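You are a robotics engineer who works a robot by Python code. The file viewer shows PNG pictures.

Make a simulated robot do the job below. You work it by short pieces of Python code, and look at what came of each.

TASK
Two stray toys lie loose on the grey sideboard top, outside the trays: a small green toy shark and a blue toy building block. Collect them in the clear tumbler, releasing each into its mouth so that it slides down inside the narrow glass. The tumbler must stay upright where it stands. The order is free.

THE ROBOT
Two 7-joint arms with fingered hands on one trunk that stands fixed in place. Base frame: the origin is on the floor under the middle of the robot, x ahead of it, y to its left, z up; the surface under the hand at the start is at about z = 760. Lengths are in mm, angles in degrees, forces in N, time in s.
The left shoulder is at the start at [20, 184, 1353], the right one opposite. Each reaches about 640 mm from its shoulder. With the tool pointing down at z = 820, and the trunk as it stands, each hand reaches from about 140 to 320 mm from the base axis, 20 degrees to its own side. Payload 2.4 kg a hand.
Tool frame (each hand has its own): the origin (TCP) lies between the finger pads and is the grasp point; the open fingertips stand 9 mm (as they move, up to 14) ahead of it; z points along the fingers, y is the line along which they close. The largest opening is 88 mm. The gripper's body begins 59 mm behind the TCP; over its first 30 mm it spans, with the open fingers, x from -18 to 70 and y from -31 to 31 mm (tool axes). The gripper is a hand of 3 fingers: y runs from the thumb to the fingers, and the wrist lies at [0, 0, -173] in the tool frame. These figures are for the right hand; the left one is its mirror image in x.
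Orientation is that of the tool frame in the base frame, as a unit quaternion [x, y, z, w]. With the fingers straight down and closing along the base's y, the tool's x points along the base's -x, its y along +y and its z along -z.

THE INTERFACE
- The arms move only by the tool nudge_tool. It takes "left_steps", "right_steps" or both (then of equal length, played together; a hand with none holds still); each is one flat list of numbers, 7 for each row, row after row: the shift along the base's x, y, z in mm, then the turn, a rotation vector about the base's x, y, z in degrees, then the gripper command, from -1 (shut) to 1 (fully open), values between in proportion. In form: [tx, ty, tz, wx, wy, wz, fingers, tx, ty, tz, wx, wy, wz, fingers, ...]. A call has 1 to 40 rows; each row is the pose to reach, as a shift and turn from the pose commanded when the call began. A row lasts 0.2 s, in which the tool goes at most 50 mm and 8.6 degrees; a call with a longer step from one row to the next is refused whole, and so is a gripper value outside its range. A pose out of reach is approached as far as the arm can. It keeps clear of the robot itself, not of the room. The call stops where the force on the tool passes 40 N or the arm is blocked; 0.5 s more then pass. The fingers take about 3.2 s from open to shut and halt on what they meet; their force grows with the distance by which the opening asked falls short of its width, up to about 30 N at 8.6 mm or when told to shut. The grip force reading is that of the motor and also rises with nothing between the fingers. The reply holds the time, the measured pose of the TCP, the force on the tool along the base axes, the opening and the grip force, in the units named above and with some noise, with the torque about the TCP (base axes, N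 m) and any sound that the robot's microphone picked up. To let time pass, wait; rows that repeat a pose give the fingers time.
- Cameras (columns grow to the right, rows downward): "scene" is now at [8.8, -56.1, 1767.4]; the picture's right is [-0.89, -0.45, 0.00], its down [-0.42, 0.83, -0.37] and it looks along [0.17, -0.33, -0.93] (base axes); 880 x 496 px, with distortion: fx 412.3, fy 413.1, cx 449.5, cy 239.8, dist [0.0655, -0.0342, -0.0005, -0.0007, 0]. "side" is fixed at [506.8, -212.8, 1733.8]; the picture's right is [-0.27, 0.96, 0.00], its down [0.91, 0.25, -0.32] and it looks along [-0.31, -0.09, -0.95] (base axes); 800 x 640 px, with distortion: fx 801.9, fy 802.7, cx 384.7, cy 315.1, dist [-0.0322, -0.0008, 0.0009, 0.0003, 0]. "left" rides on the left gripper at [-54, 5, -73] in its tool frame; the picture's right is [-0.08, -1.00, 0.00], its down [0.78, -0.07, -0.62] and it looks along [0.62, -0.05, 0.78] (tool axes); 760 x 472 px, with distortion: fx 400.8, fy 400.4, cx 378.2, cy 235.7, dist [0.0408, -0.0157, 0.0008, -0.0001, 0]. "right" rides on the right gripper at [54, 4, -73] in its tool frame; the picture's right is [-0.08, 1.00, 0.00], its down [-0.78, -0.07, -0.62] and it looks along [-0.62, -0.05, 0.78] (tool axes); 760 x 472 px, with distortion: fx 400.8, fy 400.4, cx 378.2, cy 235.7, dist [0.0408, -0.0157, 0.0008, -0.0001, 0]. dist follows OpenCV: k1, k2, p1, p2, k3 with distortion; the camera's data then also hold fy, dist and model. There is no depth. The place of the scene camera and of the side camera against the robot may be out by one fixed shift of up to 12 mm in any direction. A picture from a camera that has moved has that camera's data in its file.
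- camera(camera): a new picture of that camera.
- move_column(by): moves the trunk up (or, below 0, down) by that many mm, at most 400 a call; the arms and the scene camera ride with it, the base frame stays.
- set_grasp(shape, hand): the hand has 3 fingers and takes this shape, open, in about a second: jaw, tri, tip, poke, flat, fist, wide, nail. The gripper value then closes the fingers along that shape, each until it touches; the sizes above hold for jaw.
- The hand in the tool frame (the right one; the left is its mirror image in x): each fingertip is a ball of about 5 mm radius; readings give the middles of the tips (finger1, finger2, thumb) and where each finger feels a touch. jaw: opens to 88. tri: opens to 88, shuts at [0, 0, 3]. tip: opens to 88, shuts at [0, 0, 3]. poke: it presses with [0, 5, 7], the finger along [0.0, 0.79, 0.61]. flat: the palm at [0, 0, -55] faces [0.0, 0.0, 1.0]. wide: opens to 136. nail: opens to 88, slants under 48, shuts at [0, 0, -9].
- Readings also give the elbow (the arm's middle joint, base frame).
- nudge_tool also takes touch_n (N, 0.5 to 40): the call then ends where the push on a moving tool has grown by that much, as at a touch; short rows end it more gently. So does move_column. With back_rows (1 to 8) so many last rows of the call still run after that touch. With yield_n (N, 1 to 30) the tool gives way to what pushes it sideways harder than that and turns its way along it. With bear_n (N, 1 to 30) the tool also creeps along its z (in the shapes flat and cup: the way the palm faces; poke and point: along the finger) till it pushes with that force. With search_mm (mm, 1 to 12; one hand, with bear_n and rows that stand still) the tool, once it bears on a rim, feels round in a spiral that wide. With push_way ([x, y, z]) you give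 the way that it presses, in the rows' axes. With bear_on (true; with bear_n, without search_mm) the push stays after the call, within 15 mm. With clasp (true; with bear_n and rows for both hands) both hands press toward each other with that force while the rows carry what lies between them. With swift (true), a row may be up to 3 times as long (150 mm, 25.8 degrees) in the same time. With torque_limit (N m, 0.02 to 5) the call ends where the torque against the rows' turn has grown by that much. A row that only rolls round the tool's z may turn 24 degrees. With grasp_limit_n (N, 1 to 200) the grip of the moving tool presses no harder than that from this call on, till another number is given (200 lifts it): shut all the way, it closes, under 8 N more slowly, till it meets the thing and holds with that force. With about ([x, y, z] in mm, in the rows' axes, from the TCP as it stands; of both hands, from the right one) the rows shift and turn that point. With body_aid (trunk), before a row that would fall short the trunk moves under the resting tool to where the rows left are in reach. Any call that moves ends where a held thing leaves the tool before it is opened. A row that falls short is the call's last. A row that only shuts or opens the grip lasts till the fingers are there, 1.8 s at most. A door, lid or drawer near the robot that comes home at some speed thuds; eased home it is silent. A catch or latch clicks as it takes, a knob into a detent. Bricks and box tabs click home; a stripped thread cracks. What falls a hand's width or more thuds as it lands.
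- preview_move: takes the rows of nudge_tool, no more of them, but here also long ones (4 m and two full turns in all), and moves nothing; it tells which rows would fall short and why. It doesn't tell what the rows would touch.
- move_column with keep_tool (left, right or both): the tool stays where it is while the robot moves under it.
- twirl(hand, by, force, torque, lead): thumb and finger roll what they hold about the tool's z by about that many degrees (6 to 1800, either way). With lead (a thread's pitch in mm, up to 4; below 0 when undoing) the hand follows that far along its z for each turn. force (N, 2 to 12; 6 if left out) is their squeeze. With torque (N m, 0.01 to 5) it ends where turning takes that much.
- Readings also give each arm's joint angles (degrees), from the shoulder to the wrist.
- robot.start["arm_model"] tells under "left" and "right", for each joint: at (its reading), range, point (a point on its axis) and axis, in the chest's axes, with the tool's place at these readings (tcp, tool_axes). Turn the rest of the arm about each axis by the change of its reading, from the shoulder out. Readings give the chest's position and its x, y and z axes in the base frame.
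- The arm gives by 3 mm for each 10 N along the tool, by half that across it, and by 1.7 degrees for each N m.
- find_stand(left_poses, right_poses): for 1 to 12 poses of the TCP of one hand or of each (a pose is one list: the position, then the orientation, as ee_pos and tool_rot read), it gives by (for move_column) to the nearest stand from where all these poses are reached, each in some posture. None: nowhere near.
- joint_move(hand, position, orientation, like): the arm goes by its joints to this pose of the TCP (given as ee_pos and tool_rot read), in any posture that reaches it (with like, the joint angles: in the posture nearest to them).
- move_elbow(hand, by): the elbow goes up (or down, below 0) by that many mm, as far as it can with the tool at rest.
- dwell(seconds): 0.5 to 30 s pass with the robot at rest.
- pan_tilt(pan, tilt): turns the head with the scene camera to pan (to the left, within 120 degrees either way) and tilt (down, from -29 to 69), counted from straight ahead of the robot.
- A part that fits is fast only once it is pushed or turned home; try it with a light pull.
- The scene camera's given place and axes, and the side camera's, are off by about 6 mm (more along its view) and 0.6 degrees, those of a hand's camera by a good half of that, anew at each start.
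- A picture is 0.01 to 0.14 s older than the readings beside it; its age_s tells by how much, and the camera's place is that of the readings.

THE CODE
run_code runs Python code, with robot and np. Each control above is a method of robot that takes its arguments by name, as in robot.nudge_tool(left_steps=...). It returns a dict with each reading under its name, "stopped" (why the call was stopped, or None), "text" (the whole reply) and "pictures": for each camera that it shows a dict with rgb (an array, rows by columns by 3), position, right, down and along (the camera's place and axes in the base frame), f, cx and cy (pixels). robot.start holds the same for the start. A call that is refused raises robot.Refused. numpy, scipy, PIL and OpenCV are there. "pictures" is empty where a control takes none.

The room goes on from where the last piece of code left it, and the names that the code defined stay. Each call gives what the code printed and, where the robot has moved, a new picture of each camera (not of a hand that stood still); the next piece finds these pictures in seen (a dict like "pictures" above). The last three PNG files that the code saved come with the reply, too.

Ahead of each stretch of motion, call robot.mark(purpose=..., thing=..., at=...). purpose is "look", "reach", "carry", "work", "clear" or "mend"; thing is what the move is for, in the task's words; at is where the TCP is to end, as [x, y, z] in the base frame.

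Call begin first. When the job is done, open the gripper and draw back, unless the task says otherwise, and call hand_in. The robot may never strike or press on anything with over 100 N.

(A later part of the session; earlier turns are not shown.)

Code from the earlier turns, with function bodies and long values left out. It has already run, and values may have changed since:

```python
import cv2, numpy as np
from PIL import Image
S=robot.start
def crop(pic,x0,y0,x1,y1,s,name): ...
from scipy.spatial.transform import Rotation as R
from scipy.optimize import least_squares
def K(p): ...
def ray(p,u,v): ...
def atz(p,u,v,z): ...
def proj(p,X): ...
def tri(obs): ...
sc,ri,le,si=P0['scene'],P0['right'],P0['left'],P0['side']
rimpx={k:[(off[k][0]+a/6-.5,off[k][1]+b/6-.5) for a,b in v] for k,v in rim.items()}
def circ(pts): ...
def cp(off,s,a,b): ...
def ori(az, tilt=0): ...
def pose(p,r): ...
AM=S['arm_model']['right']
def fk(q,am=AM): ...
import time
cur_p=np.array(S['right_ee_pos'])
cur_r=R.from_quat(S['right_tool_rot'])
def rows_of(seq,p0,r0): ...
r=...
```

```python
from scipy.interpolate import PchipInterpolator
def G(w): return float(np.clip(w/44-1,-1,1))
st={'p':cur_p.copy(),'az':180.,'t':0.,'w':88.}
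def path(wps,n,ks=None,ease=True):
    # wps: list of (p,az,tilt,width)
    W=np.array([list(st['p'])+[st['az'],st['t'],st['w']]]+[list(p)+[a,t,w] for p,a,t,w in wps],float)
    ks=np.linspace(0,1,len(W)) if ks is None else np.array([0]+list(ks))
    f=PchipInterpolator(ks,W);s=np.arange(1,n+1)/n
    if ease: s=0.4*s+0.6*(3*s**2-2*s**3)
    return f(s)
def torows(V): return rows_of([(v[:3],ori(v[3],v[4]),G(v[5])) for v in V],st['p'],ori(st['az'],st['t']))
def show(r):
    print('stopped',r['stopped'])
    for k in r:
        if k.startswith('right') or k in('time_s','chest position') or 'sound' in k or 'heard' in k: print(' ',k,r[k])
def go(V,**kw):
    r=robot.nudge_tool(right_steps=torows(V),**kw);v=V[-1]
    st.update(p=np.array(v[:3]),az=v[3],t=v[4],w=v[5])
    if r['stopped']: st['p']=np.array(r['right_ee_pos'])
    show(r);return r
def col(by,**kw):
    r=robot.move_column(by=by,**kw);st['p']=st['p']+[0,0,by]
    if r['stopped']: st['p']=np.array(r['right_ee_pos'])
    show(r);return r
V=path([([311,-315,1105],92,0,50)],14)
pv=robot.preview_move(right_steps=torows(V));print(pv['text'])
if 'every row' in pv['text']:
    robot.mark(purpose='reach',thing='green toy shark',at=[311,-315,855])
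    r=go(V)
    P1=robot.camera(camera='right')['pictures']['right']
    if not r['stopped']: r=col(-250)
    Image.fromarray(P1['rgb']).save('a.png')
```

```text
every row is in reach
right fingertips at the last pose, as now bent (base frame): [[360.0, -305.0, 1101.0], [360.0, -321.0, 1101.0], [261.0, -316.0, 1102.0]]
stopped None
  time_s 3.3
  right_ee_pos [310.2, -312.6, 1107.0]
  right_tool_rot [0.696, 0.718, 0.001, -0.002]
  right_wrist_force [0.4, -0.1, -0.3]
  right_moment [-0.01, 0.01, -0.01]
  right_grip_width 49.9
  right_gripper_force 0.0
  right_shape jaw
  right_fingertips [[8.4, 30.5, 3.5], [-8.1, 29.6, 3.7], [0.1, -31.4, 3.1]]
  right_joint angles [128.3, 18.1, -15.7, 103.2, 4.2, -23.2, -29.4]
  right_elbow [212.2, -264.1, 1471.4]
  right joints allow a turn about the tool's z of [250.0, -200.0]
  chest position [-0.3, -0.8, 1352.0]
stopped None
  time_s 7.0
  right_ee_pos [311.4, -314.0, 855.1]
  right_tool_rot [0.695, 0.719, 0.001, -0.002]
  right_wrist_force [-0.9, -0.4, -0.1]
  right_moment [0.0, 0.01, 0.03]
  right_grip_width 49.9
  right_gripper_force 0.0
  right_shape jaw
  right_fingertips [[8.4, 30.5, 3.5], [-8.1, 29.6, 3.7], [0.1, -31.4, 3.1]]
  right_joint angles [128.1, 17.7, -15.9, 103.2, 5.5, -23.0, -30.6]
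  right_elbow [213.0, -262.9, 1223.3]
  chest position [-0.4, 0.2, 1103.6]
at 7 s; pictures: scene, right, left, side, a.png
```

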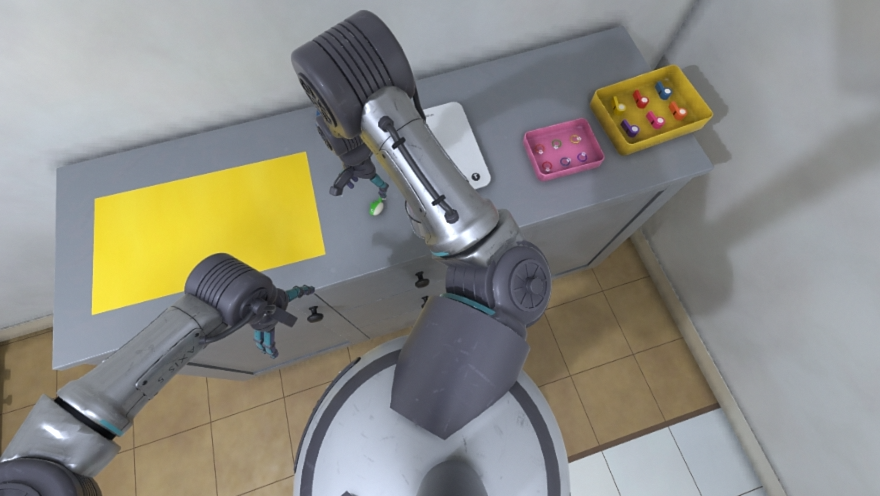

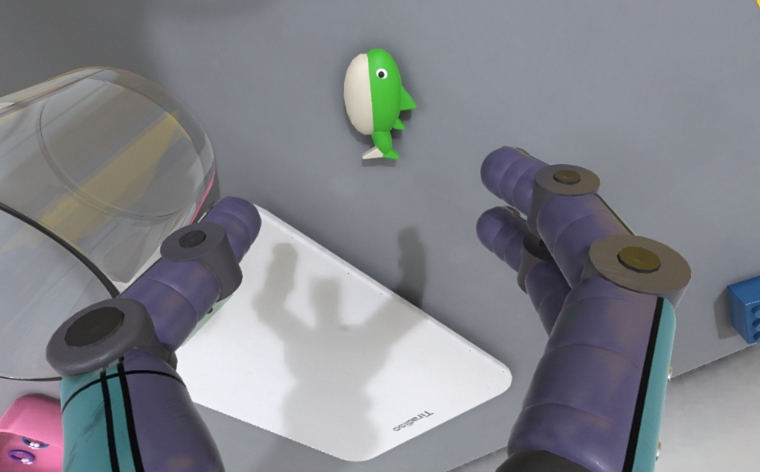

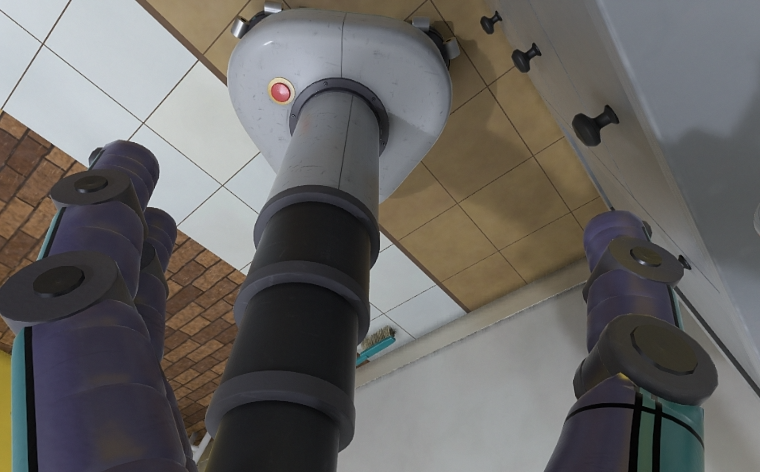

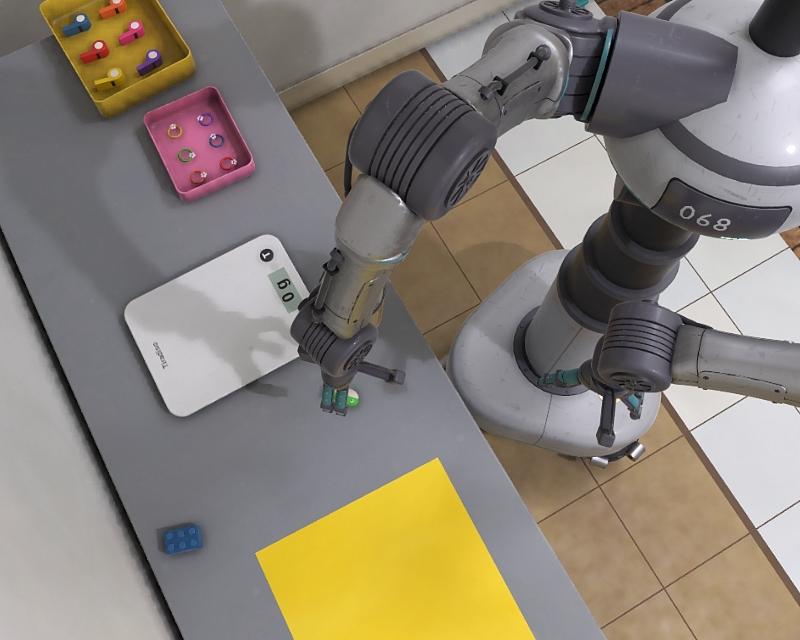

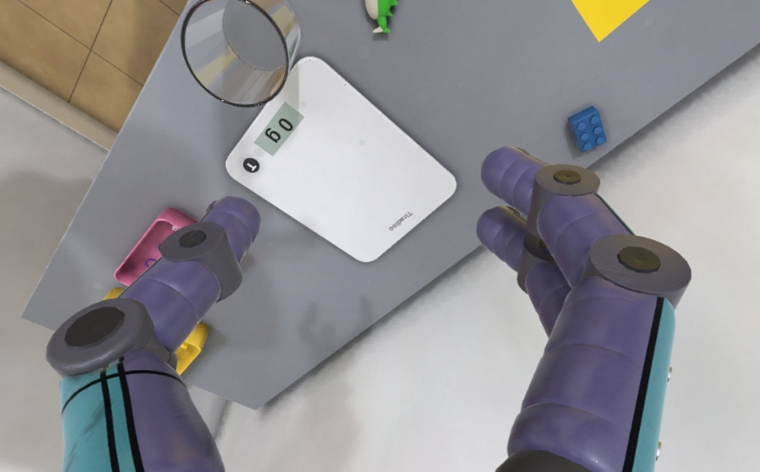

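```python
P2=seen['right'];SC2=seen['scene'];SI2=seen['side']
crop(P2,325,35,435,175,6,'a.png')
crop(P1,170,0,410,180,4.5,'b.png')
crop(P1,550,20,630,165,7,'c.png')
for p in (P1,P2): print({a:b for a,b in p.items() if a in('position','right','down','along')})
```

```text
{'position': array([ 314.5, -261.1, 1178.7]), 'right': array([ 0.9986, -0.0528, -0.003 ]), 'down': array([-0.0398, -0.7853,  0.6178]), 'along': array([-0.0349, -0.6168, -0.7864])}
{'position': array([ 314. , -261. ,  929.8]), 'right': array([ 0.9987, -0.0506, -0.0012]), 'down': array([-0.039 , -0.785 ,  0.6183]), 'along': array([-0.0322, -0.6174, -0.7859])}
at 7 s; pictures: a.png, b.png, c.png
```

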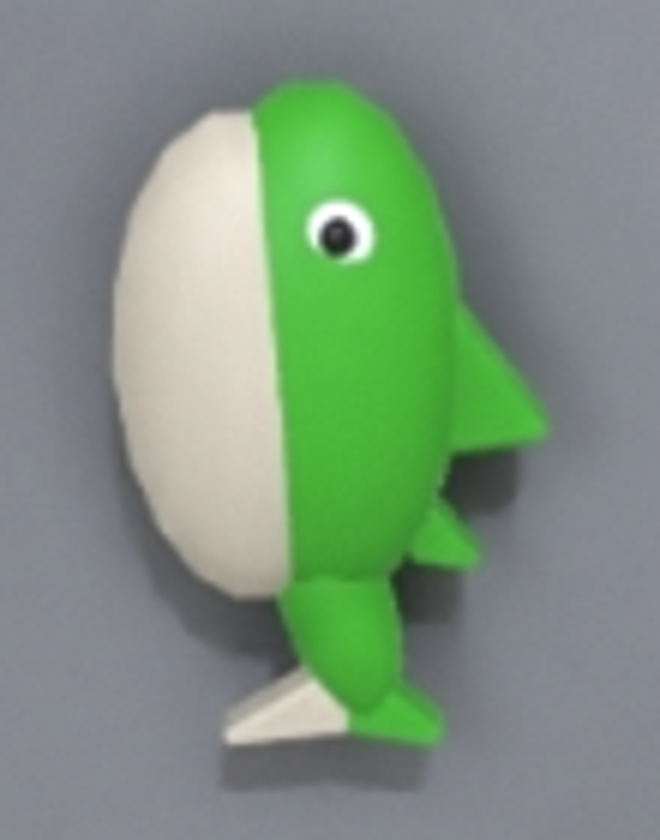

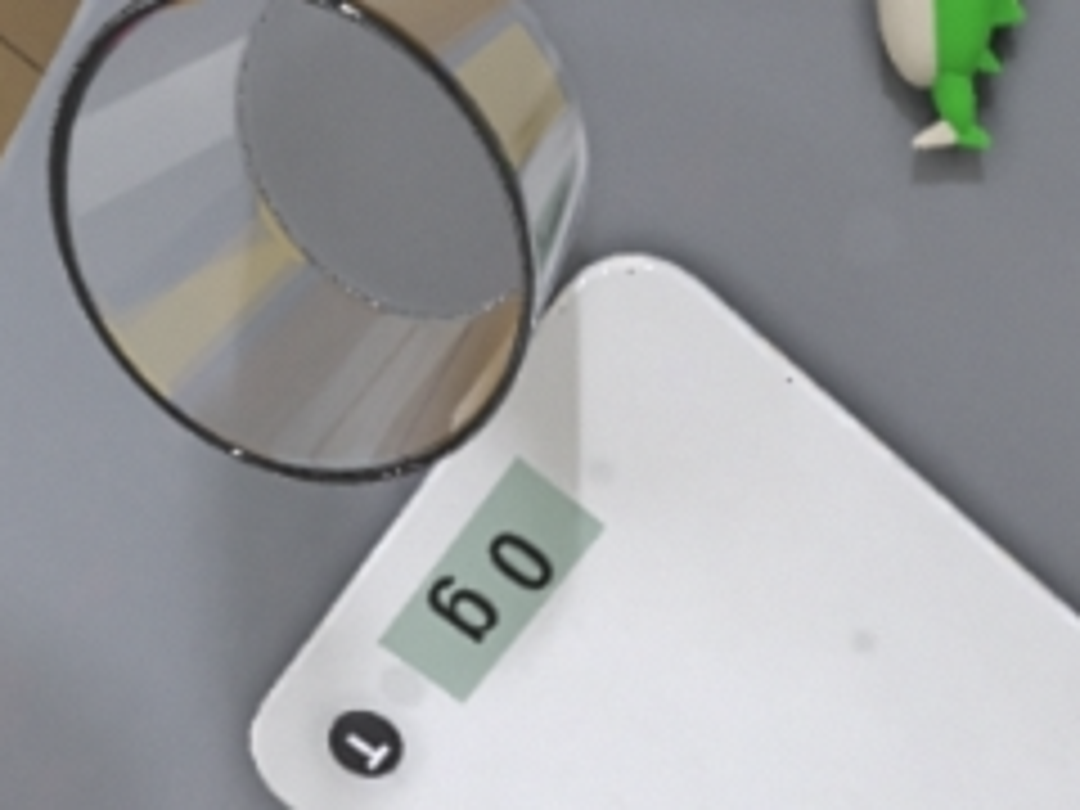

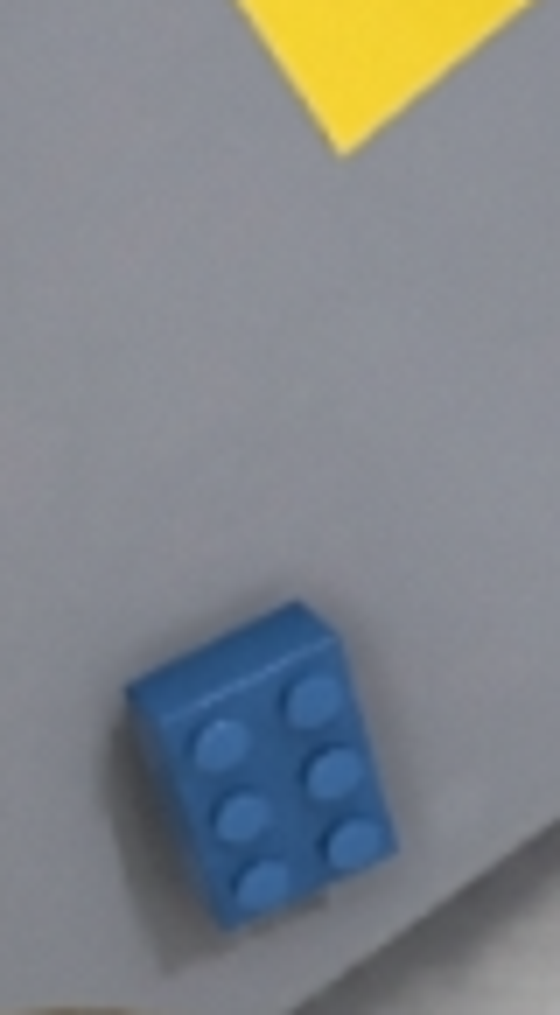

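```python
def adj(p,e):
    B=np.c_[p['right'],p['down'],p['along']];q=dict(p)
    q['position']=np.array(p['position'])+B@e[:3];B2=B@R.from_rotvec(np.radians(e[3:6])).as_matrix()
    q['right'],q['down'],q['along']=B2.T;return q
pics={'ri':(ri,'r'),'P1':(P1,'r'),'P2':(P2,'r'),'si':(si,'s'),'le':(le,'l'),'sc':(sc,'c'),'SC2':(SC2,'c')}
c2=lambda a,b:cp((325,35),6,a,b);c1=lambda a,b:cp((170,0),4.5,a,b);c1b=lambda a,b:cp((550,20),7,a,b)
cs=lambda a,b:cp((290,240),6,a,b);cr=lambda a,b:cp((220,0),6,a,b);cl=lambda a,b:cp((580,20),6,a,b)
csb=lambda a,b:cp((150,510),12,a,b);crb=lambda a,b:cp((240,230),12,a,b)
obs={
'paperA':{'ri':(328,247),'si':(255.5,553),'P1':c1b(343,160),'sc':(336,204.5),'SC2':(305.5,151.5)},
'paperB':{'ri':(450,133),'si':(438,458),'sc':(353.5,288),'SC2':(325.5,254)},
'paperC':{'ri':(503,361),'sc':(173,243),'SC2':(94,198)},
'eye':{'ri':cr(768,695),'si':cs(372,965),'P2':c2(338,236)},
'tail1':{'ri':cr(578,652),'si':cs(220,877),'P2':c2(228,738),'P1':c1(916,143)},
'tail2':{'ri':cr(588,732),'si':cs(197,946),'P2':c2(440,738),'P1':c1(988,143)},
'dorsal':{'ri':cr(708,762),'si':cs(287,1015),'P2':c2(548,434),'P1':c1(1027,20)},
'fin2':{'ri':cr(658,745),'si':cs(253,978),'P2':c2(480,565),'P1':c1(1002,69)},
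'T':{'le':cl(898,632),'si':(266.5,255),'P1':c1(366,743)},
'disp1':{'le':cl(862,236),'P1':c1(605,525),'ri':cr(60,270)},
'disp2':{'le':cl(937,494),'P1':c1(464,702)},
's1':{'si':csb(500,253),'ri':crb(412,325),'P1':c1b(222,745)},
's2':{'si':csb(368,287),'ri':crb(330,370),'P1':c1b(243,817)},
's3':{'si':csb(234,313),'ri':crb(252,412),'P1':c1b(263,885)},
's4':{'si':csb(521,390),'ri':crb(484,392),'P1':c1b(316,702)},
's5':{'si':csb(387,420),'ri':crb(402,435),'P1':c1b(336,773)},
's6':{'si':csb(253,450),'ri':crb(324,476),'P1':c1b(354,843)},
'bb1':{'ri':crb(445,183),'P1':c1b(125,692)},
'bb2':{'ri':crb(586,315),'P1':c1b(300,598),'si':csb(637,450)},
'bt1':{'ri':crb(425,255),'P1':c1b(163,722)},
'bt2':{'ri':crb(562,385),'P1':c1b(343,635)},
}
rims={'si':rimpx['side'],'ri':rimpx['right'],'le':rimpx['left'],'P1':[c1(*q) for q in [(118,18),(72,90),(58,180),(85,290),(150,390),(238,454),(340,476),(430,455),(500,390),(527,290),(505,180),(440,80),(350,12)]]}
sig={'r':[3,3,4,.35,.35,.35],'l':[3,3,4,.35,.35,.35],'s':[8,8,10,.6,.6,.6],'c':[8,8,10,.6,.6,.6]}
extra=[]
def BA():
    names=list(obs);pk=list(pics);ck=list(sig)
    X0=np.array([tri([(pics[k][0],*uv) for k,uv in obs[n].items()])[0] for n in names])
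    x0=np.r_[np.zeros(6*len(ck)+6*len(pk)),202,-337,860,38,X0.ravel()]
    def un(x):
        E=x[:6*len(ck)].reshape(-1,6);D=x[6*len(ck):6*len(ck)+6*len(pk)].reshape(-1,6);o=6*len(ck)+6*len(pk)
        return E,D,x[o:o+4],x[o+4:].reshape(-1,3)
    def res(x):
        E,D,c,X=un(x);cam={k:adj(pics[k][0],E[ck.index(pics[k][1])]+D[i]) for i,k in enumerate(pk)}
        out=[(E/np.array([sig[k] for k in ck])).ravel(),(D/np.array([.6,.6,.6,.1,.1,.1])).ravel()]
        for k in pk:
            idx=[i for i,n in enumerate(names) if k in obs[n]]
            if idx: out.append(((proj(cam[k],X[idx])-np.array([obs[names[i]][k] for i in idx]))/0.6).ravel())
        for k,pts in rims.items():
            Q=np.array([atz(cam[k],u,v,c[2]) for u,v in pts]);out.append((np.linalg.norm(Q[:,:2]-c[:2],axis=1)-c[3])/0.6)
        zs=X[[names.index(n) for n in('paperA','paperB','paperC')],2];out.append((zs-zs.mean())/0.7)
        for k,Xw,uv,s in extra: out.append((proj(adj(pics[k][0],E[0]),Xw)[0]-uv)/s)
        return np.concatenate(out)
    s=least_squares(res,x0,loss='soft_l1');E,D,c,X=un(s.x)
    print('rms',np.sqrt(np.mean(s.fun**2)));print(dict(zip(ck,E.round(2))));print('rim',c.round(1))
    for n,x in zip(names,X):print(n,x.round(1))
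    return dict(zip(ck,E)),c,dict(zip(names,X))
E,rimc,XX=BA()
Rt=R.from_quat(r['right_tool_rot']);tips=np.array(r['right_ee_pos'])+Rt.apply(r['right_fingertips'])
print(proj(P2,tips),proj(adj(P2,E['r']),tips))
```

```text
rms 0.42548494375231205
{'r': array([ 1.89,  1.78, -0.15,  0.21, -0.23, -0.01]), 'l': array([ 1.42, -0.18,  8.15, -0.02, -0.22, -0.14]), 's': array([-0.5 ,  2.97, -2.81, -0.02,  0.09, -0.21]), 'c': array([-1.48, -3.68, -5.4 ,  0.21, -0.16, -0.31])}
rim [ 201.1 -337.4  853.9   38.6]
paperA [ 515.6 -364.9  763.7]
paperB [ 350.7 -187.8  763.7]
paperC [822.8 -78.5 763.9]
eye [ 313.8 -307.   775.8]
tail1 [ 304.1 -342.3  772.4]
tail2 [ 319.3 -342.9  773. ]
dorsal [ 327.3 -321.5  772. ]
fin2 [ 322.4 -329.7  773.6]
T [ 161.2 -466.5  780.9]
disp1 [ 229.3 -414.4  782.4]
disp2 [ 187.3 -456.9  780.9]
s1 [ 512.6 -441.2  781. ]
s2 [ 518.9 -452.8  780.7]
s3 [ 524.8 -464.2  780.7]
s4 [ 524.  -435.   781.4]
s5 [ 530.1 -446.5  781.1]
s6 [ 536.3 -458.1  780.7]
bb1 [ 504.4 -439.   764.1]
bb2 [ 526.3 -426.1  764.6]
bt1 [ 505.5 -439.   776.2]
bt2 [ 528.3 -427.5  775.6]
[[515.72520913 165.61149279]
 [502.92938141 225.77673522]
 [247.04725725 217.21621612]] [[508.50919987 159.0413248 ]
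 [496.71366799 219.99176083]
 [241.12433129 211.25586326]]
at 7 s; pictures: none, as the robot has not moved
```

```python
A2=adj(P2,E['r'])
for n,q in [('belly',(113,330)),('back',(458,330)),('nose',(315,80)),('rear',(270,598))]: print(n,atz(A2,*c2(*q),771.5).round(1),atz(P2,*c2(*q),771.5).round(1))
robot.mark(purpose='reach',thing='green toy shark',at=[311,-317,774])
r=go(path([([311,-317,788],95,0,46)],6))
P3=robot.camera(camera='right')['pictures']['right']
```

```text
belly [ 298.7 -313.4  771.5] [ 297.6 -312.3  771.5]
back [ 321.2 -314.6  771.5] [ 320.  -313.4  771.5]
nose [ 312.7 -299.1  771.5] [ 311.5 -298.1  771.5]
rear [ 307.7 -332.4  771.5] [ 306.6 -331.2  771.5]
stopped None
  time_s 8.6
  right_ee_pos [311.2, -315.0, 788.0]
  right_tool_rot [0.675, 0.738, -0.002, -0.001]
  right_wrist_force [0.0, -0.5, 0.9]
  right_moment [-0.01, -0.01, 0.0]
  right_grip_width 46.0
  right_gripper_force 0.0
  right_shape jaw
  right_fingertips [[9.0, 27.7, 2.9], [-7.8, 27.6, 2.8], [0.1, -28.9, 3.8]]
  right_joint angles [112.9, 21.4, -10.2, 95.3, 4.4, -16.2, -32.8]
  right_elbow [233.5, -276.3, 1165.8]
  right joints allow a turn about the tool's z of [250.0, -190.0]
  chest position [-0.4, 0.2, 1103.5]
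at 9 s; pictures: scene, right, side
```

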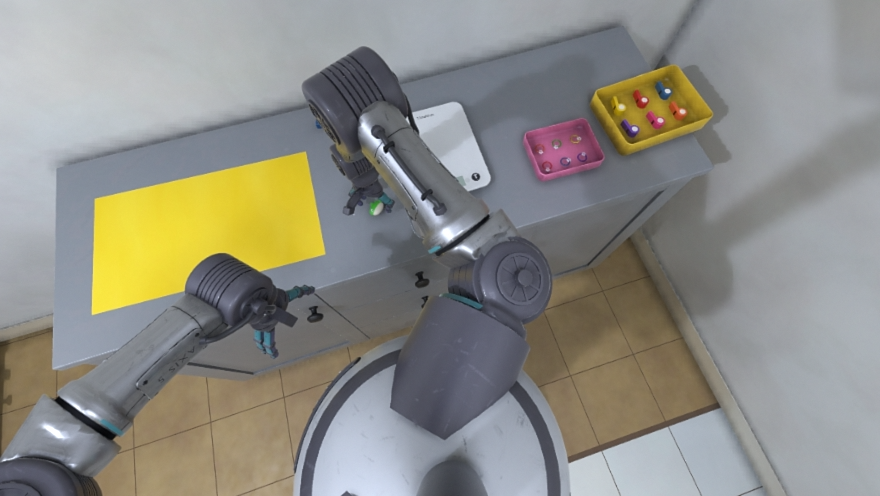

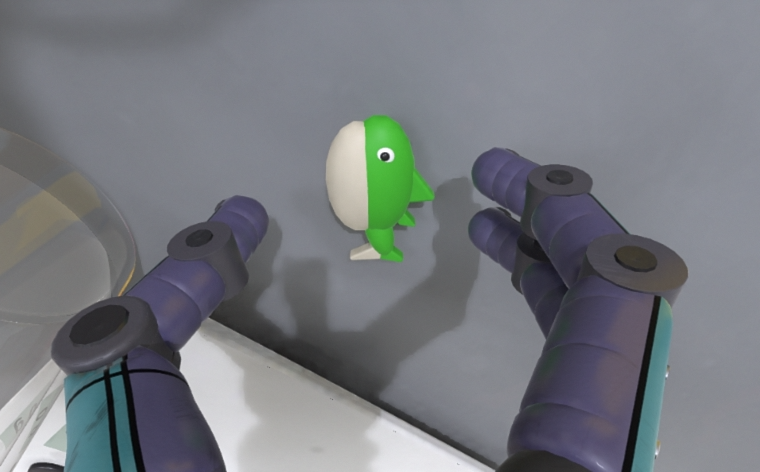

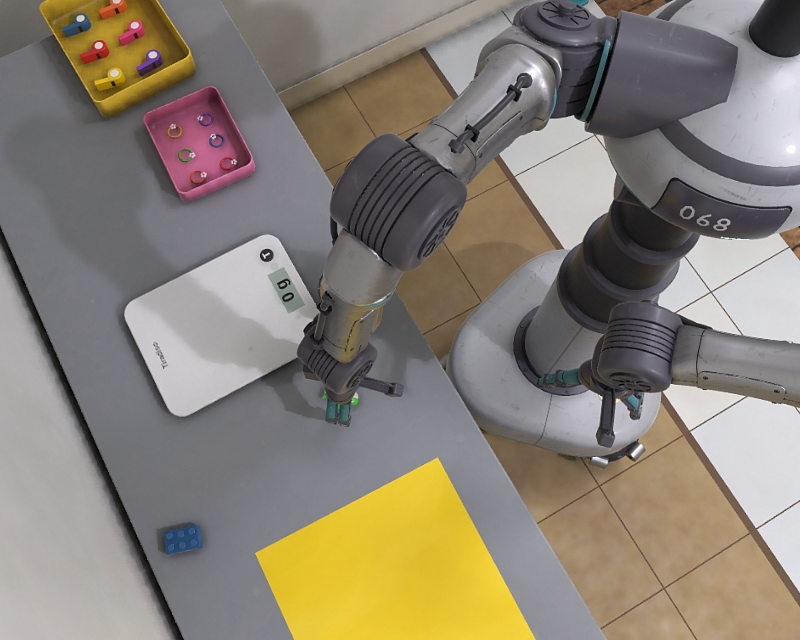

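```python
pics['P3']=(P3,'r')
obs['eye']['P3']=(385,156);obs['tail1']['P3']=(350.5,259);obs['tail2']['P3']=(402,260);obs['dorsal']['P3']=(433.5,197);obs['fin2']['P3']=(415,224)
E,rimc,XX=BA()
A3=adj(P3,E['r'])
for n,q in [('belly',(326,175)),('back',(415,175)),('nose',(378,114)),('rear',(365,230))]: print(n,atz(A3,*q,771.5).round(1),atz(P3,*q,771.5).round(1))
```

```text
rms 0.43592527144370197
{'r': array([ 2.24,  1.63, -0.21,  0.23, -0.27, -0.03]), 'l': array([ 1.02, -0.26,  7.91, -0.02, -0.24, -0.13]), 's': array([-0.21,  3.24, -4.18, -0.01,  0.08, -0.21]), 'c': array([-1.48, -3.07, -5.78,  0.22, -0.15, -0.32])}
rim [ 200.9 -337.5  853.    38.7]
paperA [ 516.1 -365.1  762.4]
paperB [ 350.8 -187.6  762.3]
paperC [823.7 -78.2 762.6]
eye [ 313.8 -306.8  775.2]
tail1 [ 304.  -342.1  772.4]
tail2 [ 319.4 -343.   771.8]
dorsal [ 327.3 -321.7  770. ]
fin2 [ 322.6 -330.1  771.2]
T [ 160.8 -467.   779.8]
disp1 [ 229.1 -414.7  781.4]
disp2 [ 186.9 -457.4  779.7]
s1 [ 513.1 -441.6  779.8]
s2 [ 519.4 -453.2  779.4]
s3 [ 525.3 -464.7  779.4]
s4 [ 524.5 -435.4  780.2]
s5 [ 530.7 -446.9  779.9]
s6 [ 536.8 -458.5  779.4]
bb1 [ 504.8 -439.4  762.8]
bb2 [ 526.8 -426.5  763.3]
bt1 [ 506.  -439.4  775. ]
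bt2 [ 528.8 -427.9  774.4]
belly [ 298.5 -314.1  771.5] [ 296.9 -312.7  771.5]
back [ 321.3 -314.   771.5] [ 319.5 -312.6  771.5]
nose [ 311.8 -298.   771.5] [ 310.  -296.8  771.5]
rear [ 308.1 -331.8  771.5] [ 306.5 -330.3  771.5]
at 9 s; pictures: none, as the robot has not moved
```

```python
robot.mark(purpose='reach',thing='green toy shark',at=[311,-317,772])
r=go(path([([310.5,-317.5,772.3],95,0,40)],4,ease=False),touch_n=4)
if not r['stopped']:
    v=list(st['p'])+[st['az'],st['t'],0]
    r=go(np.array([v,v]),grasp_limit_n=8)
print(r['text'])
```

```text
stopped None
  time_s 9.8
  right_ee_pos [310.9, -316.0, 771.5]
  right_tool_rot [0.675, 0.738, -0.002, -0.001]
  right_wrist_force [0.0, -0.2, 0.6]
  right_moment [-0.02, 0.01, -0.01]
  right_grip_width 39.8
  right_gripper_force 0.0
  right_shape jaw
  right_fingertips [[7.8, 25.1, 2.8], [-7.5, 25.2, 3.0], [-0.2, -26.0, 2.0]]
  right_joint angles [109.2, 22.1, -8.8, 92.6, 4.4, -15.4, -32.9]
  right_elbow [234.2, -279.3, 1153.3]
  right joints allow a turn about the tool's z of [250.0, -190.0]
  chest position [-0.4, 0.3, 1103.5]
stopped None
  time_s 11.6
  right_ee_pos [311.0, -316.0, 771.9]
  right_tool_rot [0.675, 0.738, -0.002, -0.001]
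  right_wrist_force [-0.2, 0.4, 1.3]
  right_mean force [0.05, 0.06, 0.46]
  right_moment [-0.01, 0.01, -0.02]
  right_grip_width 21.0
  right_gripper_force 8.2
  right_shape jaw
  right_fingertips [[8.3, 12.6, 2.7], [-8.5, 16.4, 3.2], [-0.1, -15.9, 1.6]]
  right_touch [[7.1, 9.9, 3.7], [-7.2, 14.0, 3.6], [-0.9, -12.1, 4.0]]
  right_joint angles [109.3, 22.1, -8.8, 92.6, 4.4, -15.4, -32.9]
  right_elbow [234.2, -279.3, 1153.3]
  right joints allow a turn about the tool's z of [250.0, -190.0]
  chest position [-0.5, 0.3, 1103.5]
time_s: 11.6
left_ee_pos: [270.2, -54.6, 915.5]
left_tool_rot: [-0.001, 1.0, 0.0, 0.0]
left_wrist_force: [0.1, 0.2, -0.1]
left_mean force: [-0.02, 0.07, 0.11]
left_moment: [0.0, 0.02, -0.04]
left_grip_width: 87.7
left_gripper_force: 0.2
left_shape: jaw
left_fingertips: [[-8.3, 48.9, 1.9], [8.6, 49.6, 2.9], [0.2, -50.6, 2.7]]
left_joint angles: [105.0, -0.6, 71.2, 96.4, 103.7, 70.1, 2.2]
left_elbow: [252.1, 157.0, 1157.1]
right_ee_pos: [311.0, -316.0, 771.9]
right_tool_rot: [0.675, 0.738, -0.002, -0.001]
right_wrist_force: [-0.2, 0.4, 1.3]
right_mean force: [0.05, 0.06, 0.46]
right_moment: [-0.01, 0.01, -0.02]
right_grip_width: 21.0
right_gripper_force: 8.2
right_shape: jaw
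right_fingertips: [[8.3, 12.6, 2.7], [-8.5, 16.4, 3.2], [-0.1, -15.9, 1.6]]
right_touch: [[7.1, 9.9, 3.7], [-7.2, 14.0, 3.6], [-0.9, -12.1, 4.0]]
right_joint angles: [109.3, 22.1, -8.8, 92.6, 4.4, -15.4, -32.9]
right_elbow: [234.2, -279.3, 1153.3]
right joints allow a turn about the tool's z of: [250.0, -190.0]
trunk travel left (down, up): [-316.0, 514.0]
chest position: [-0.5, 0.3, 1103.5]
chest axes: [[1.0, 0.0, -0.0002], [0.0, 1.0, 0.0001], [0.0002, -0.0001, 1.0]]
head pan, tilt: [-63.1, 68.5]
at 12 s; pictures: scene, right, side
```

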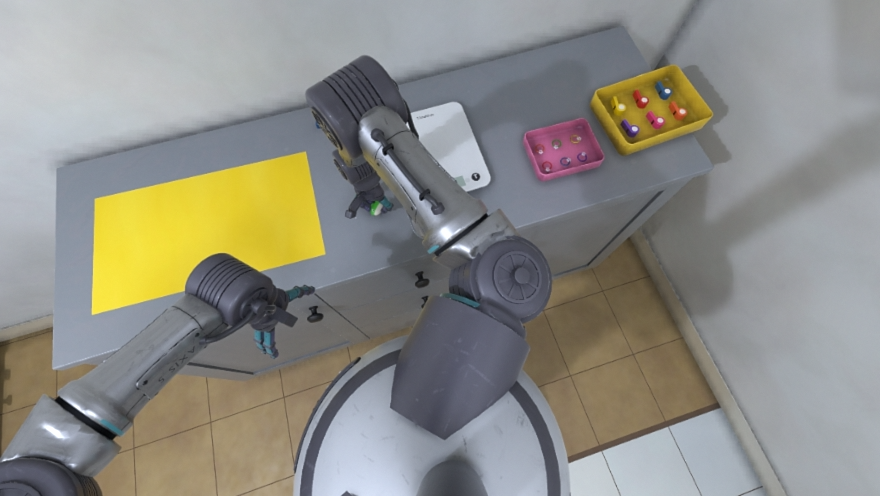

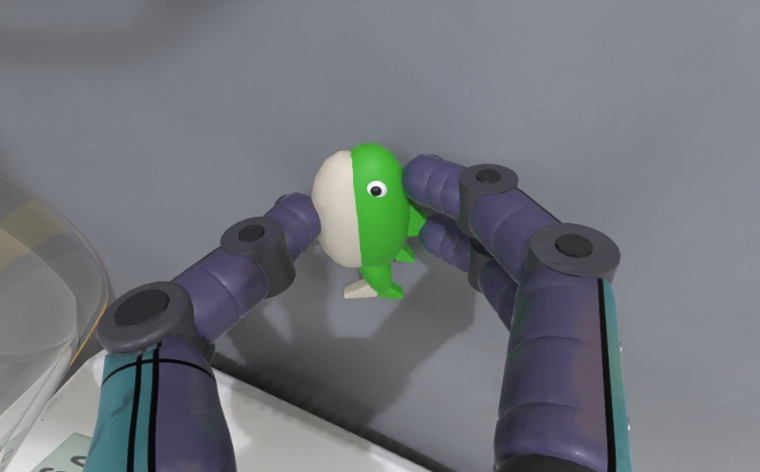

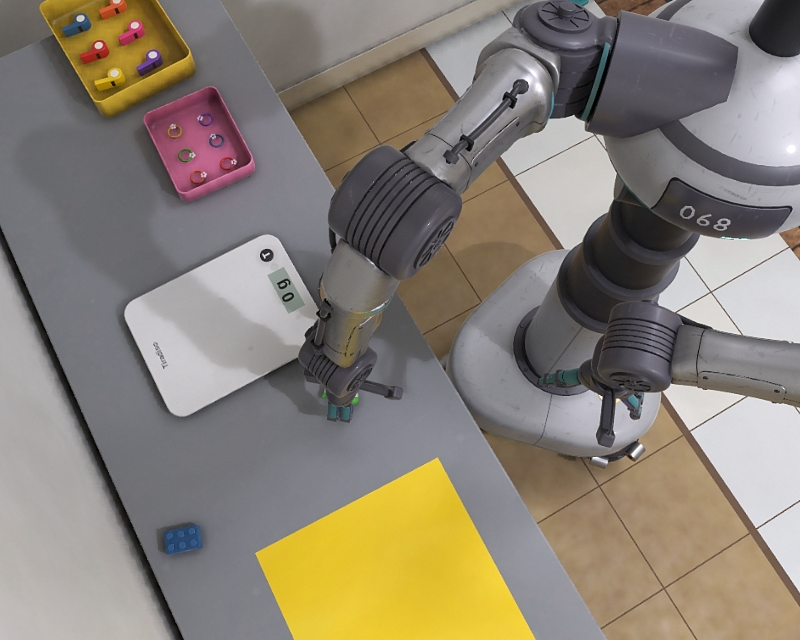

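```python
V=path([([310,-317.5,845],90,0,0),([275,-325,890],75,0,0),([201.5,-337.5,880],55,0,0)],14,ks=[.33,.6,1])
pv=robot.preview_move(right_steps=torows(V));print(pv['text']);print(V.round())
if 'every row' in pv['text']:
    robot.mark(purpose='carry',thing='green toy shark',at=[201,-337,845])
    r=go(V)
```

```text
every row is in reach
right fingertips at the last pose, as now bent (base frame): [[217.0, -337.0, 878.0], [211.0, -352.0, 878.0], [188.0, -327.0, 879.0]]
[[ 310. -318.  782.   95.    0.    0.]
 [ 310. -318.  794.   95.    0.    0.]
 [ 310. -318.  809.   94.    0.    0.]
 [ 310. -318.  826.   92.    0.    0.]
 [ 310. -318.  843.   90.    0.    0.]
 [ 305. -319.  861.   87.    0.    0.]
 [ 292. -322.  880.   81.    0.    0.]
 [ 276. -325.  890.   75.    0.    0.]
 [ 262. -327.  890.   71.    0.    0.]
 [ 248. -330.  889.   66.    0.    0.]
 [ 233. -332.  888.   63.    0.    0.]
 [ 220. -335.  885.   59.    0.    0.]
 [ 209. -336.  883.   57.    0.    0.]
 [ 202. -338.  880.   55.    0.    0.]]
stopped None
  time_s 14.8
  right_ee_pos [203.1, -334.9, 880.2]
  right_tool_rot [0.887, 0.463, 0.002, 0.0]
  right_wrist_force [0.0, -0.1, 0.1]
  right_moment [0.02, -0.01, 0.01]
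  right_grip_width 21.2
  right_gripper_force 8.1
  right_shape jaw
  right_fingertips [[8.3, 12.6, 2.7], [-8.5, 16.4, 3.2], [0.3, -14.7, 2.6]]
  right_touch [[6.8, 10.3, 3.8], [-7.2, 14.0, 4.0], [-1.2, -11.8, 4.2]]
  right_joint angles [145.4, 23.2, -33.0, 130.3, 14.1, -9.0, -18.5]
  right_elbow [160.0, -291.9, 1266.8]
  right joints allow a turn about the tool's z of [250.0, -240.0]
  chest position [-0.4, 0.2, 1103.5]
at 15 s; pictures: scene, right, side
```

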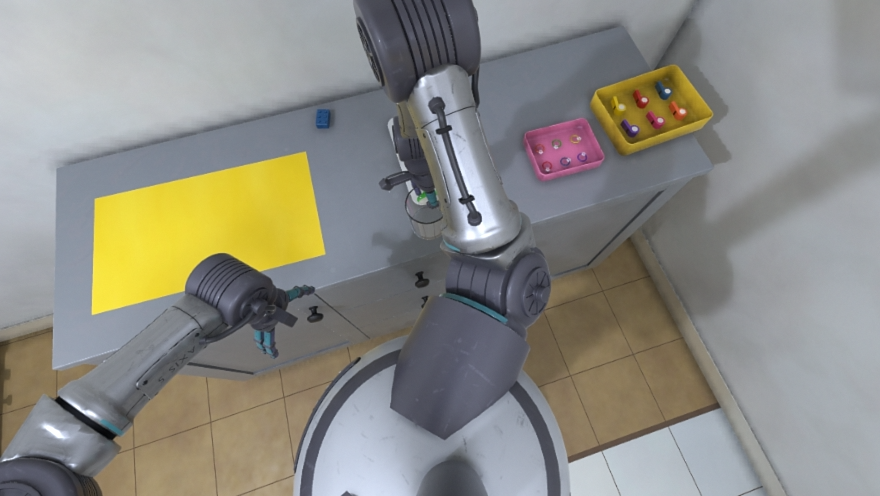

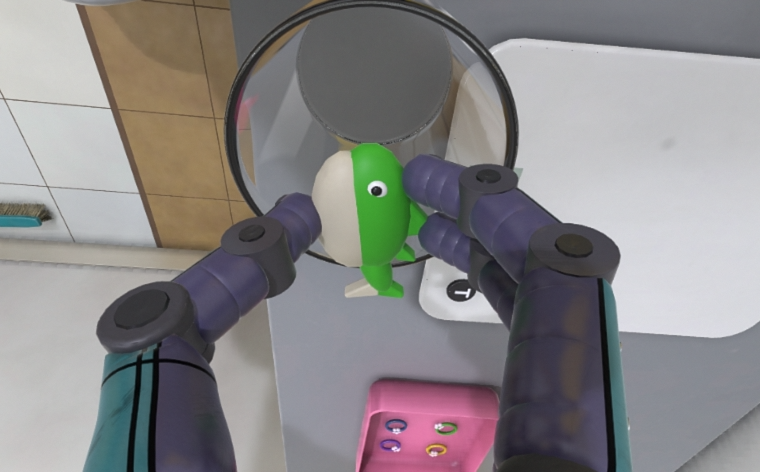

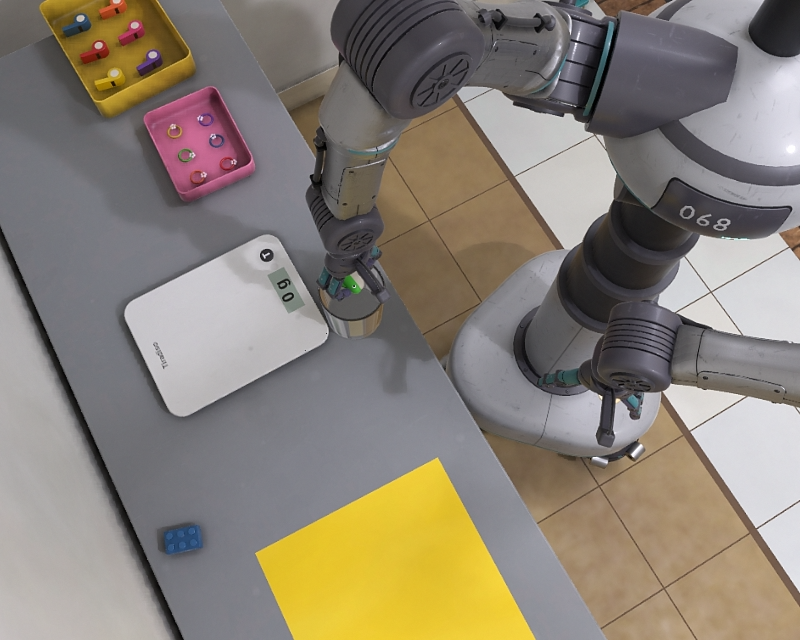

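```python
P4=seen['right'];A4=adj(P4,E['r'])
rp=[(370,3),(320,10),(275,35),(243,75),(231,125),(236,170),(255,207),(430,12),(475,45),(503,88),(512,130),(510,160),(420,257),(320,257)]
for z in (850,853,856): print(z,circ([atz(A4,u,v,z) for u,v in rp]),circ([atz(P4,u,v,z) for u,v in rp]))
rr=robot.camera(camera='right');print(rr['right_ee_pos'] if 'right_ee_pos' in rr else rr.keys())
T={'position':np.array([54,4,-73.]),'right':np.array([-.085,.9964,0]),'down':np.array([-.7814,-.0676,-.6204]),'along':np.array([-.6183,-.0514,.7843]),'f':400.8,'fy':400.4,'cx':378.2,'cy':235.7,'dist':P4['dist']}
TA=adj(T,E['r'])
def atx(p,u,v,x):
    o,d=ray(p,u,v);return (o+d*(x-o[0])/d[0]).round(1)
print('w21',atx(TA,488,176,18),atx(TA,518,178,17),atx(TA,572,245,18),atx(TA,620,255,17),atx(TA,251,233,10),atx(TA,221,243,9),atx(TA,141,308,10),atx(TA,97,335,9))
print('w46',atx(TA,560,177,18),atx(TA,592,182,17),atx(TA,636,258,18),atx(TA,688,270,17),atx(TA,199,238,10),atx(TA,167,248,9),atx(TA,99,324,10),atx(TA,52,352,9))
```

```text
850 (array([ 200.5, -338.5]), np.float64(39.9), np.float64(0.31)) (array([ 200. , -336.5]), np.float64(39.5), np.float64(0.33))
853 (array([ 201.6, -337.3]), np.float64(38.7), np.float64(0.3)) (array([ 201.1, -335.3]), np.float64(38.4), np.float64(0.32))
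856 (array([ 202.6, -336.1]), np.float64(37.6), np.float64(0.29)) (array([ 202.2, -334.1]), np.float64(37.2), np.float64(0.31))
dict_keys(['stopped', 'text', 'taken', 'pictures'])
w21 [ 18.   21.2 -15.8] [ 17.   26.2 -15.5] [ 18.   27.7 -34.4] [ 17.   33.2 -35.7] [ 10.  -21.  -16.3] [  9.  -26.6 -17.4] [ 10.  -33.3 -33.2] [  9.  -38.3 -37. ]
w46 [ 18.   32.  -17.8] [ 17.   36.8 -18.4] [ 18.   34.  -37.4] [ 17.   39.3 -38.9] [ 10.  -30.5 -16.7] [  9.  -36.4 -17.8] [ 10.  -38.2 -35.9] [  9.  -43.3 -39.6]
at 15 s; pictures: none, as the robot has not moved
```

```python
robot.mark(purpose='carry',thing='green toy shark',at=[201,-337,844])
r=go(path([([200.5,-338.5,844],55,0,0)],6,ease=False),touch_n=3)
if not r['stopped']:
    robot.mark(purpose='clear',thing='green toy shark',at=[201,-337,844])
    v=list(st['p'])+[st['az'],st['t'],35]
    r=go(np.array([v,v]))
print([l for l in r['text'].split('\n') if not l.startswith(('left','right'))])
```

```text
stopped None
  time_s 16.7
  right_ee_pos [201.6, -337.3, 844.3]
  right_tool_rot [0.887, 0.463, 0.001, 0.001]
  right_wrist_force [0.9, 0.2, 0.5]
  right_moment [0.02, -0.01, -0.03]
  right_grip_width 21.2
  right_gripper_force 8.0
  right_shape jaw
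  right_fingertips [[8.3, 12.6, 2.7], [-8.5, 16.4, 3.2], [0.3, -14.7, 2.6]]
  right_touch [[7.0, 9.8, 3.6], [-6.7, 14.6, 4.5], [-1.8, -11.9, 4.0]]
  right_joint angles [137.4, 29.2, -28.8, 127.2, 13.8, -2.8, -18.9]
  right_elbow [173.6, -310.9, 1236.7]
  right joints allow a turn about the tool's z of [250.0, -240.0]
  chest position [-0.4, 0.3, 1103.5]
stopped None
  time_s 18.2
  right_ee_pos [201.5, -337.1, 844.5]
  right_tool_rot [0.887, 0.463, 0.001, 0.001]
  right_wrist_force [-1.1, -0.6, -1.2]
  right_mean force [-0.16, 0.52, 0.11]
  right_moment [0.01, 0.01, -0.02]
  right_grip_width 35.2
  right_gripper_force 0.0
  right_shape jaw
  right_fingertips [[7.4, 21.3, 2.9], [-7.8, 23.4, 3.5], [0.5, -23.2, 3.5]]
  right_touch [None, [-10.1, 37.2, -6.5], None]
  right_joint angles [137.4, 29.2, -28.8, 127.2, 13.8, -2.8, -18.9]
  right_elbow [173.6, -310.9, 1236.7]
  right joints allow a turn about the tool's z of [250.0, -240.0]
  chest position [-0.5, 0.3, 1103.5]
['time_s: 18.2', 'trunk travel left (down, up): [-316.0, 514.0]', 'chest position: [-0.5, 0.3, 1103.5]', 'chest axes: [[1.0, 0.0, -0.0002], [0.0, 1.0, 0.0001], [0.0002, -0.0001, 1.0]]', 'head pan, tilt: [-63.1, 68.5]']
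at 18 s; pictures: scene, right, side
```

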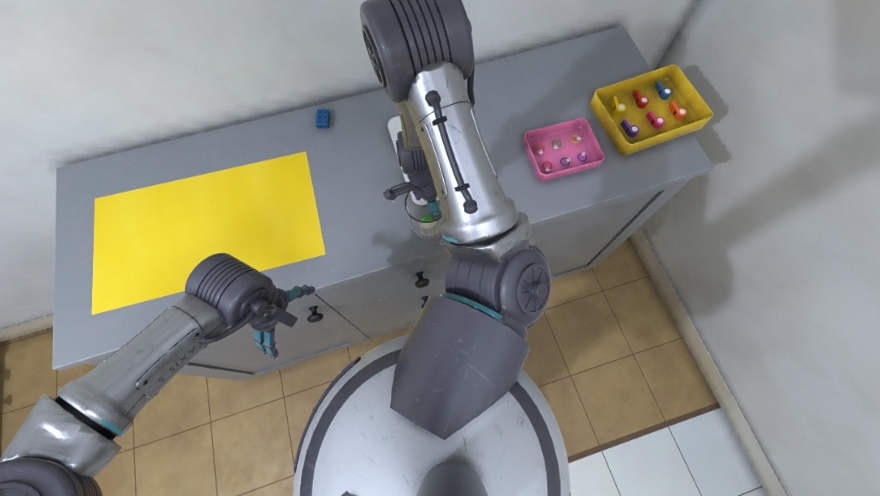

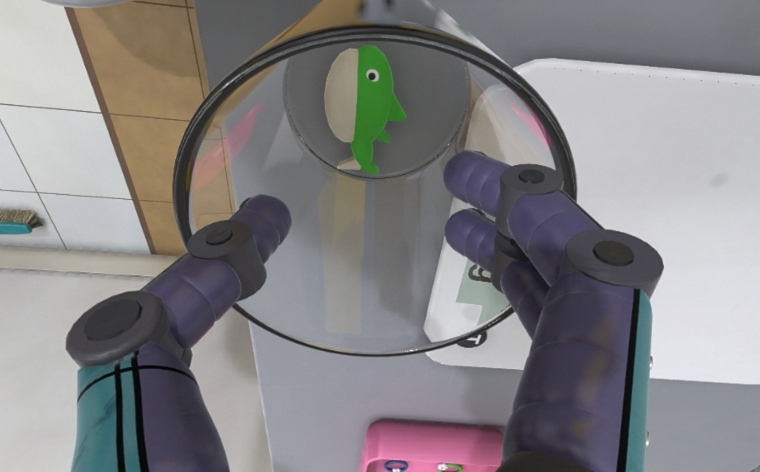

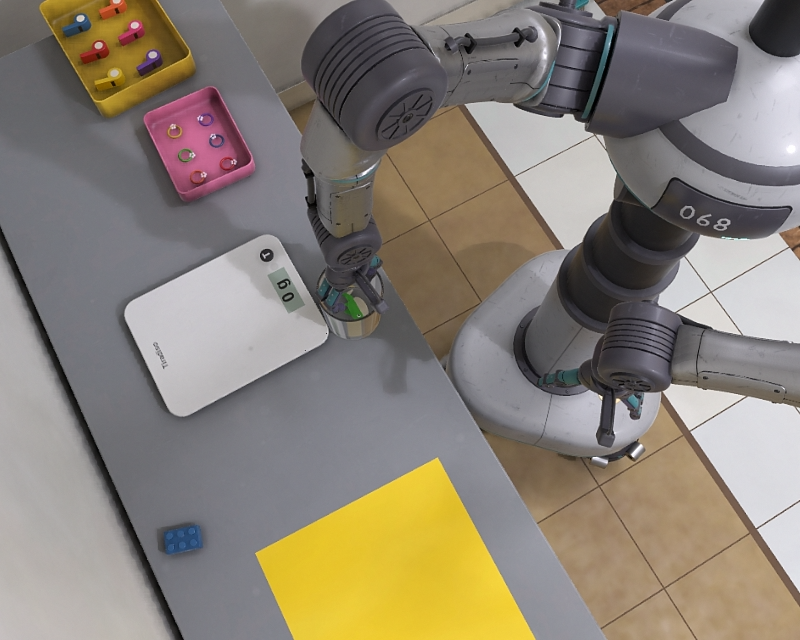

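```python
AZ,TI=-52,49
zt=ori(AZ,TI).apply([0,0,1])
tipmid=np.array([521.8,-443.8,762.5+5.7+8*np.sin(np.radians(TI))]);gp=tipmid-3*zt
pre=gp-25*zt+[0,0,25]
print(gp,pre)
V1=path([([200.5,-338.5,885],55,0,35)],4)
V=path([([200.5,-338.5,880],55,0,35),([250,-350,915],32,8,40),(pre+[0,0,150],AZ,TI,48)],24,ks=[.2,.38,1])
pv=robot.preview_move(right_steps=torows(np.vstack([V,list(gp+[0,0,150])+[AZ,TI,48]])));print(pv['text']);print(V.round())
rw=np.array(torows(V)).reshape(-1,7);print(np.linalg.norm(np.diff(rw[:,:3],axis=0),axis=1).max(),np.linalg.norm(np.diff(rw[:,3:6],axis=0),axis=1).max())
```

```text
[ 520.40606316 -442.0158422   776.20585373] [ 508.78992282 -427.14786058  817.60732945]
every row is in reach
right fingertips at the last pose, as now bent (base frame): [[507.0, -460.0, 931.0], [500.0, -453.0, 919.0], [540.0, -428.0, 925.0]]
[[ 200. -338.  847.   55.    0.   35.]
 [ 200. -338.  852.   55.    0.   35.]
 [ 200. -338.  857.   55.    0.   35.]
 [ 200. -338.  864.   55.    0.   35.]
 [ 200. -338.  871.   55.    0.   35.]
 [ 200. -338.  879.   55.    0.   35.]
 [ 205. -339.  888.   53.    1.   36.]
 [ 218. -342.  899.   47.    3.   37.]
 [ 236. -347.  909.   38.    6.   39.]
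 [ 254. -351.  917.   30.    9.   40.]
 [ 272. -356.  923.   23.   11.   41.]
 [ 290. -361.  930.   16.   14.   42.]
 [ 310. -366.  937.    9.   18.   43.]
 [ 330. -372.  943.    2.   21.   44.]
 [ 351. -378.  948.   -5.   24.   45.]
 [ 372. -384.  953.  -12.   27.   46.]
 [ 393. -391.  957.  -19.   31.   46.]
 [ 414. -397.  961.  -25.   34.   47.]
 [ 434. -403.  963.  -31.   37.   47.]
 [ 453. -409.  965.  -36.   40.   48.]
 [ 470. -415.  966.  -41.   43.   48.]
 [ 485. -420.  967.  -46.   45.   48.]
 [ 498. -424.  968.  -49.   47.   48.]
 [ 509. -427.  968.  -52.   49.   48.]]
22.494897939373153 9.021770120963627
at 18 s; pictures: scene, side
```

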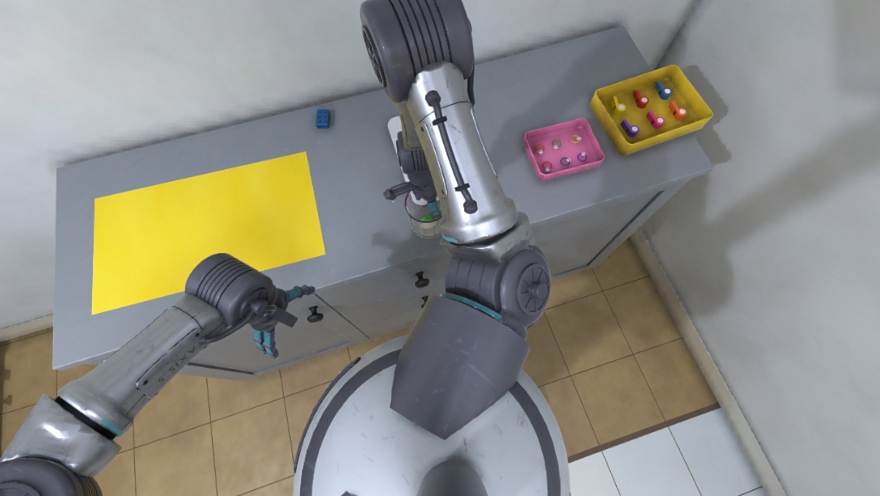

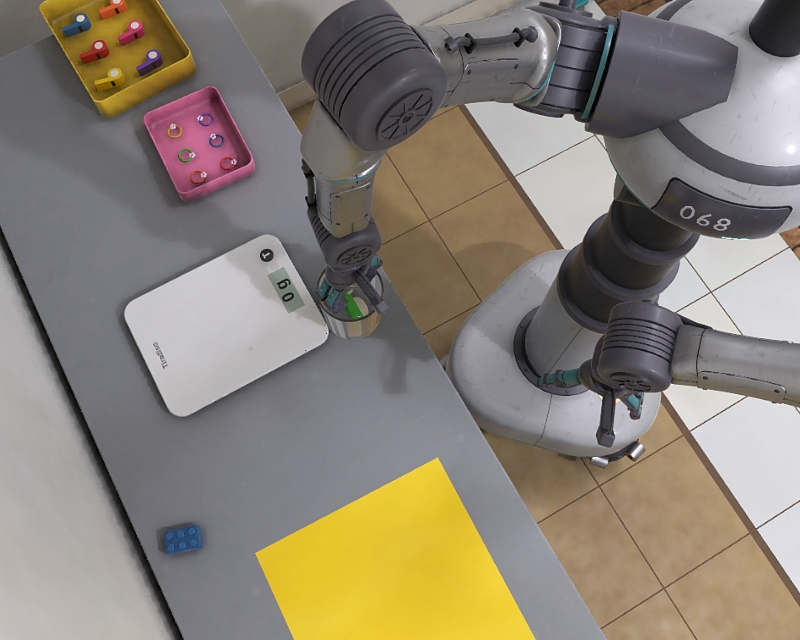

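```python
V=path([([200.5,-338.5,880],55,0,35),([250,-350,912],35,2,40),(pre+[0,0,150],AZ,TI,48)],25,ks=[.2,.38,1])
rw=np.array(torows(V)).reshape(-1,7);mx=np.linalg.norm(np.diff(rw[:,3:6],axis=0),axis=1).max();print(mx)
pv=robot.preview_move(right_steps=torows(np.vstack([V,list(gp+[0,0,150])+[AZ,TI,48]])));print(pv['text'])
if 'every row' in pv['text'] and mx<8.6:
    robot.mark(purpose='reach',thing='blue toy building block',at=[float(x) for x in gp])
    r=go(V)
```

```text
7.843962973041292
every row is in reach
right fingertips at the last pose, as now bent (base frame): [[507.0, -460.0, 931.0], [500.0, -453.0, 919.0], [540.0, -428.0, 925.0]]
stopped None
  time_s 23.7
  right_ee_pos [508.5, -426.6, 969.5]
  right_tool_rot [0.818, -0.399, 0.372, 0.182]
  right_wrist_force [0.5, -0.1, 0.0]
  right_moment [0.04, 0.0, -0.01]
  right_grip_width 47.3
  right_gripper_force 0.1
  right_shape jaw
  right_fingertips [[8.0, 28.6, 3.7], [-8.5, 29.2, 3.4], [-0.2, -29.3, 3.2]]
  right_joint angles [98.9, -5.1, -64.5, 55.4, 57.3, -27.1, 103.8]
  right_elbow [259.6, -185.7, 1126.0]
  right joints allow a turn about the tool's z of [70.0, -340.0]
  chest position [0.6, -0.2, 1102.3]
at 24 s; pictures: scene, right, side
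```

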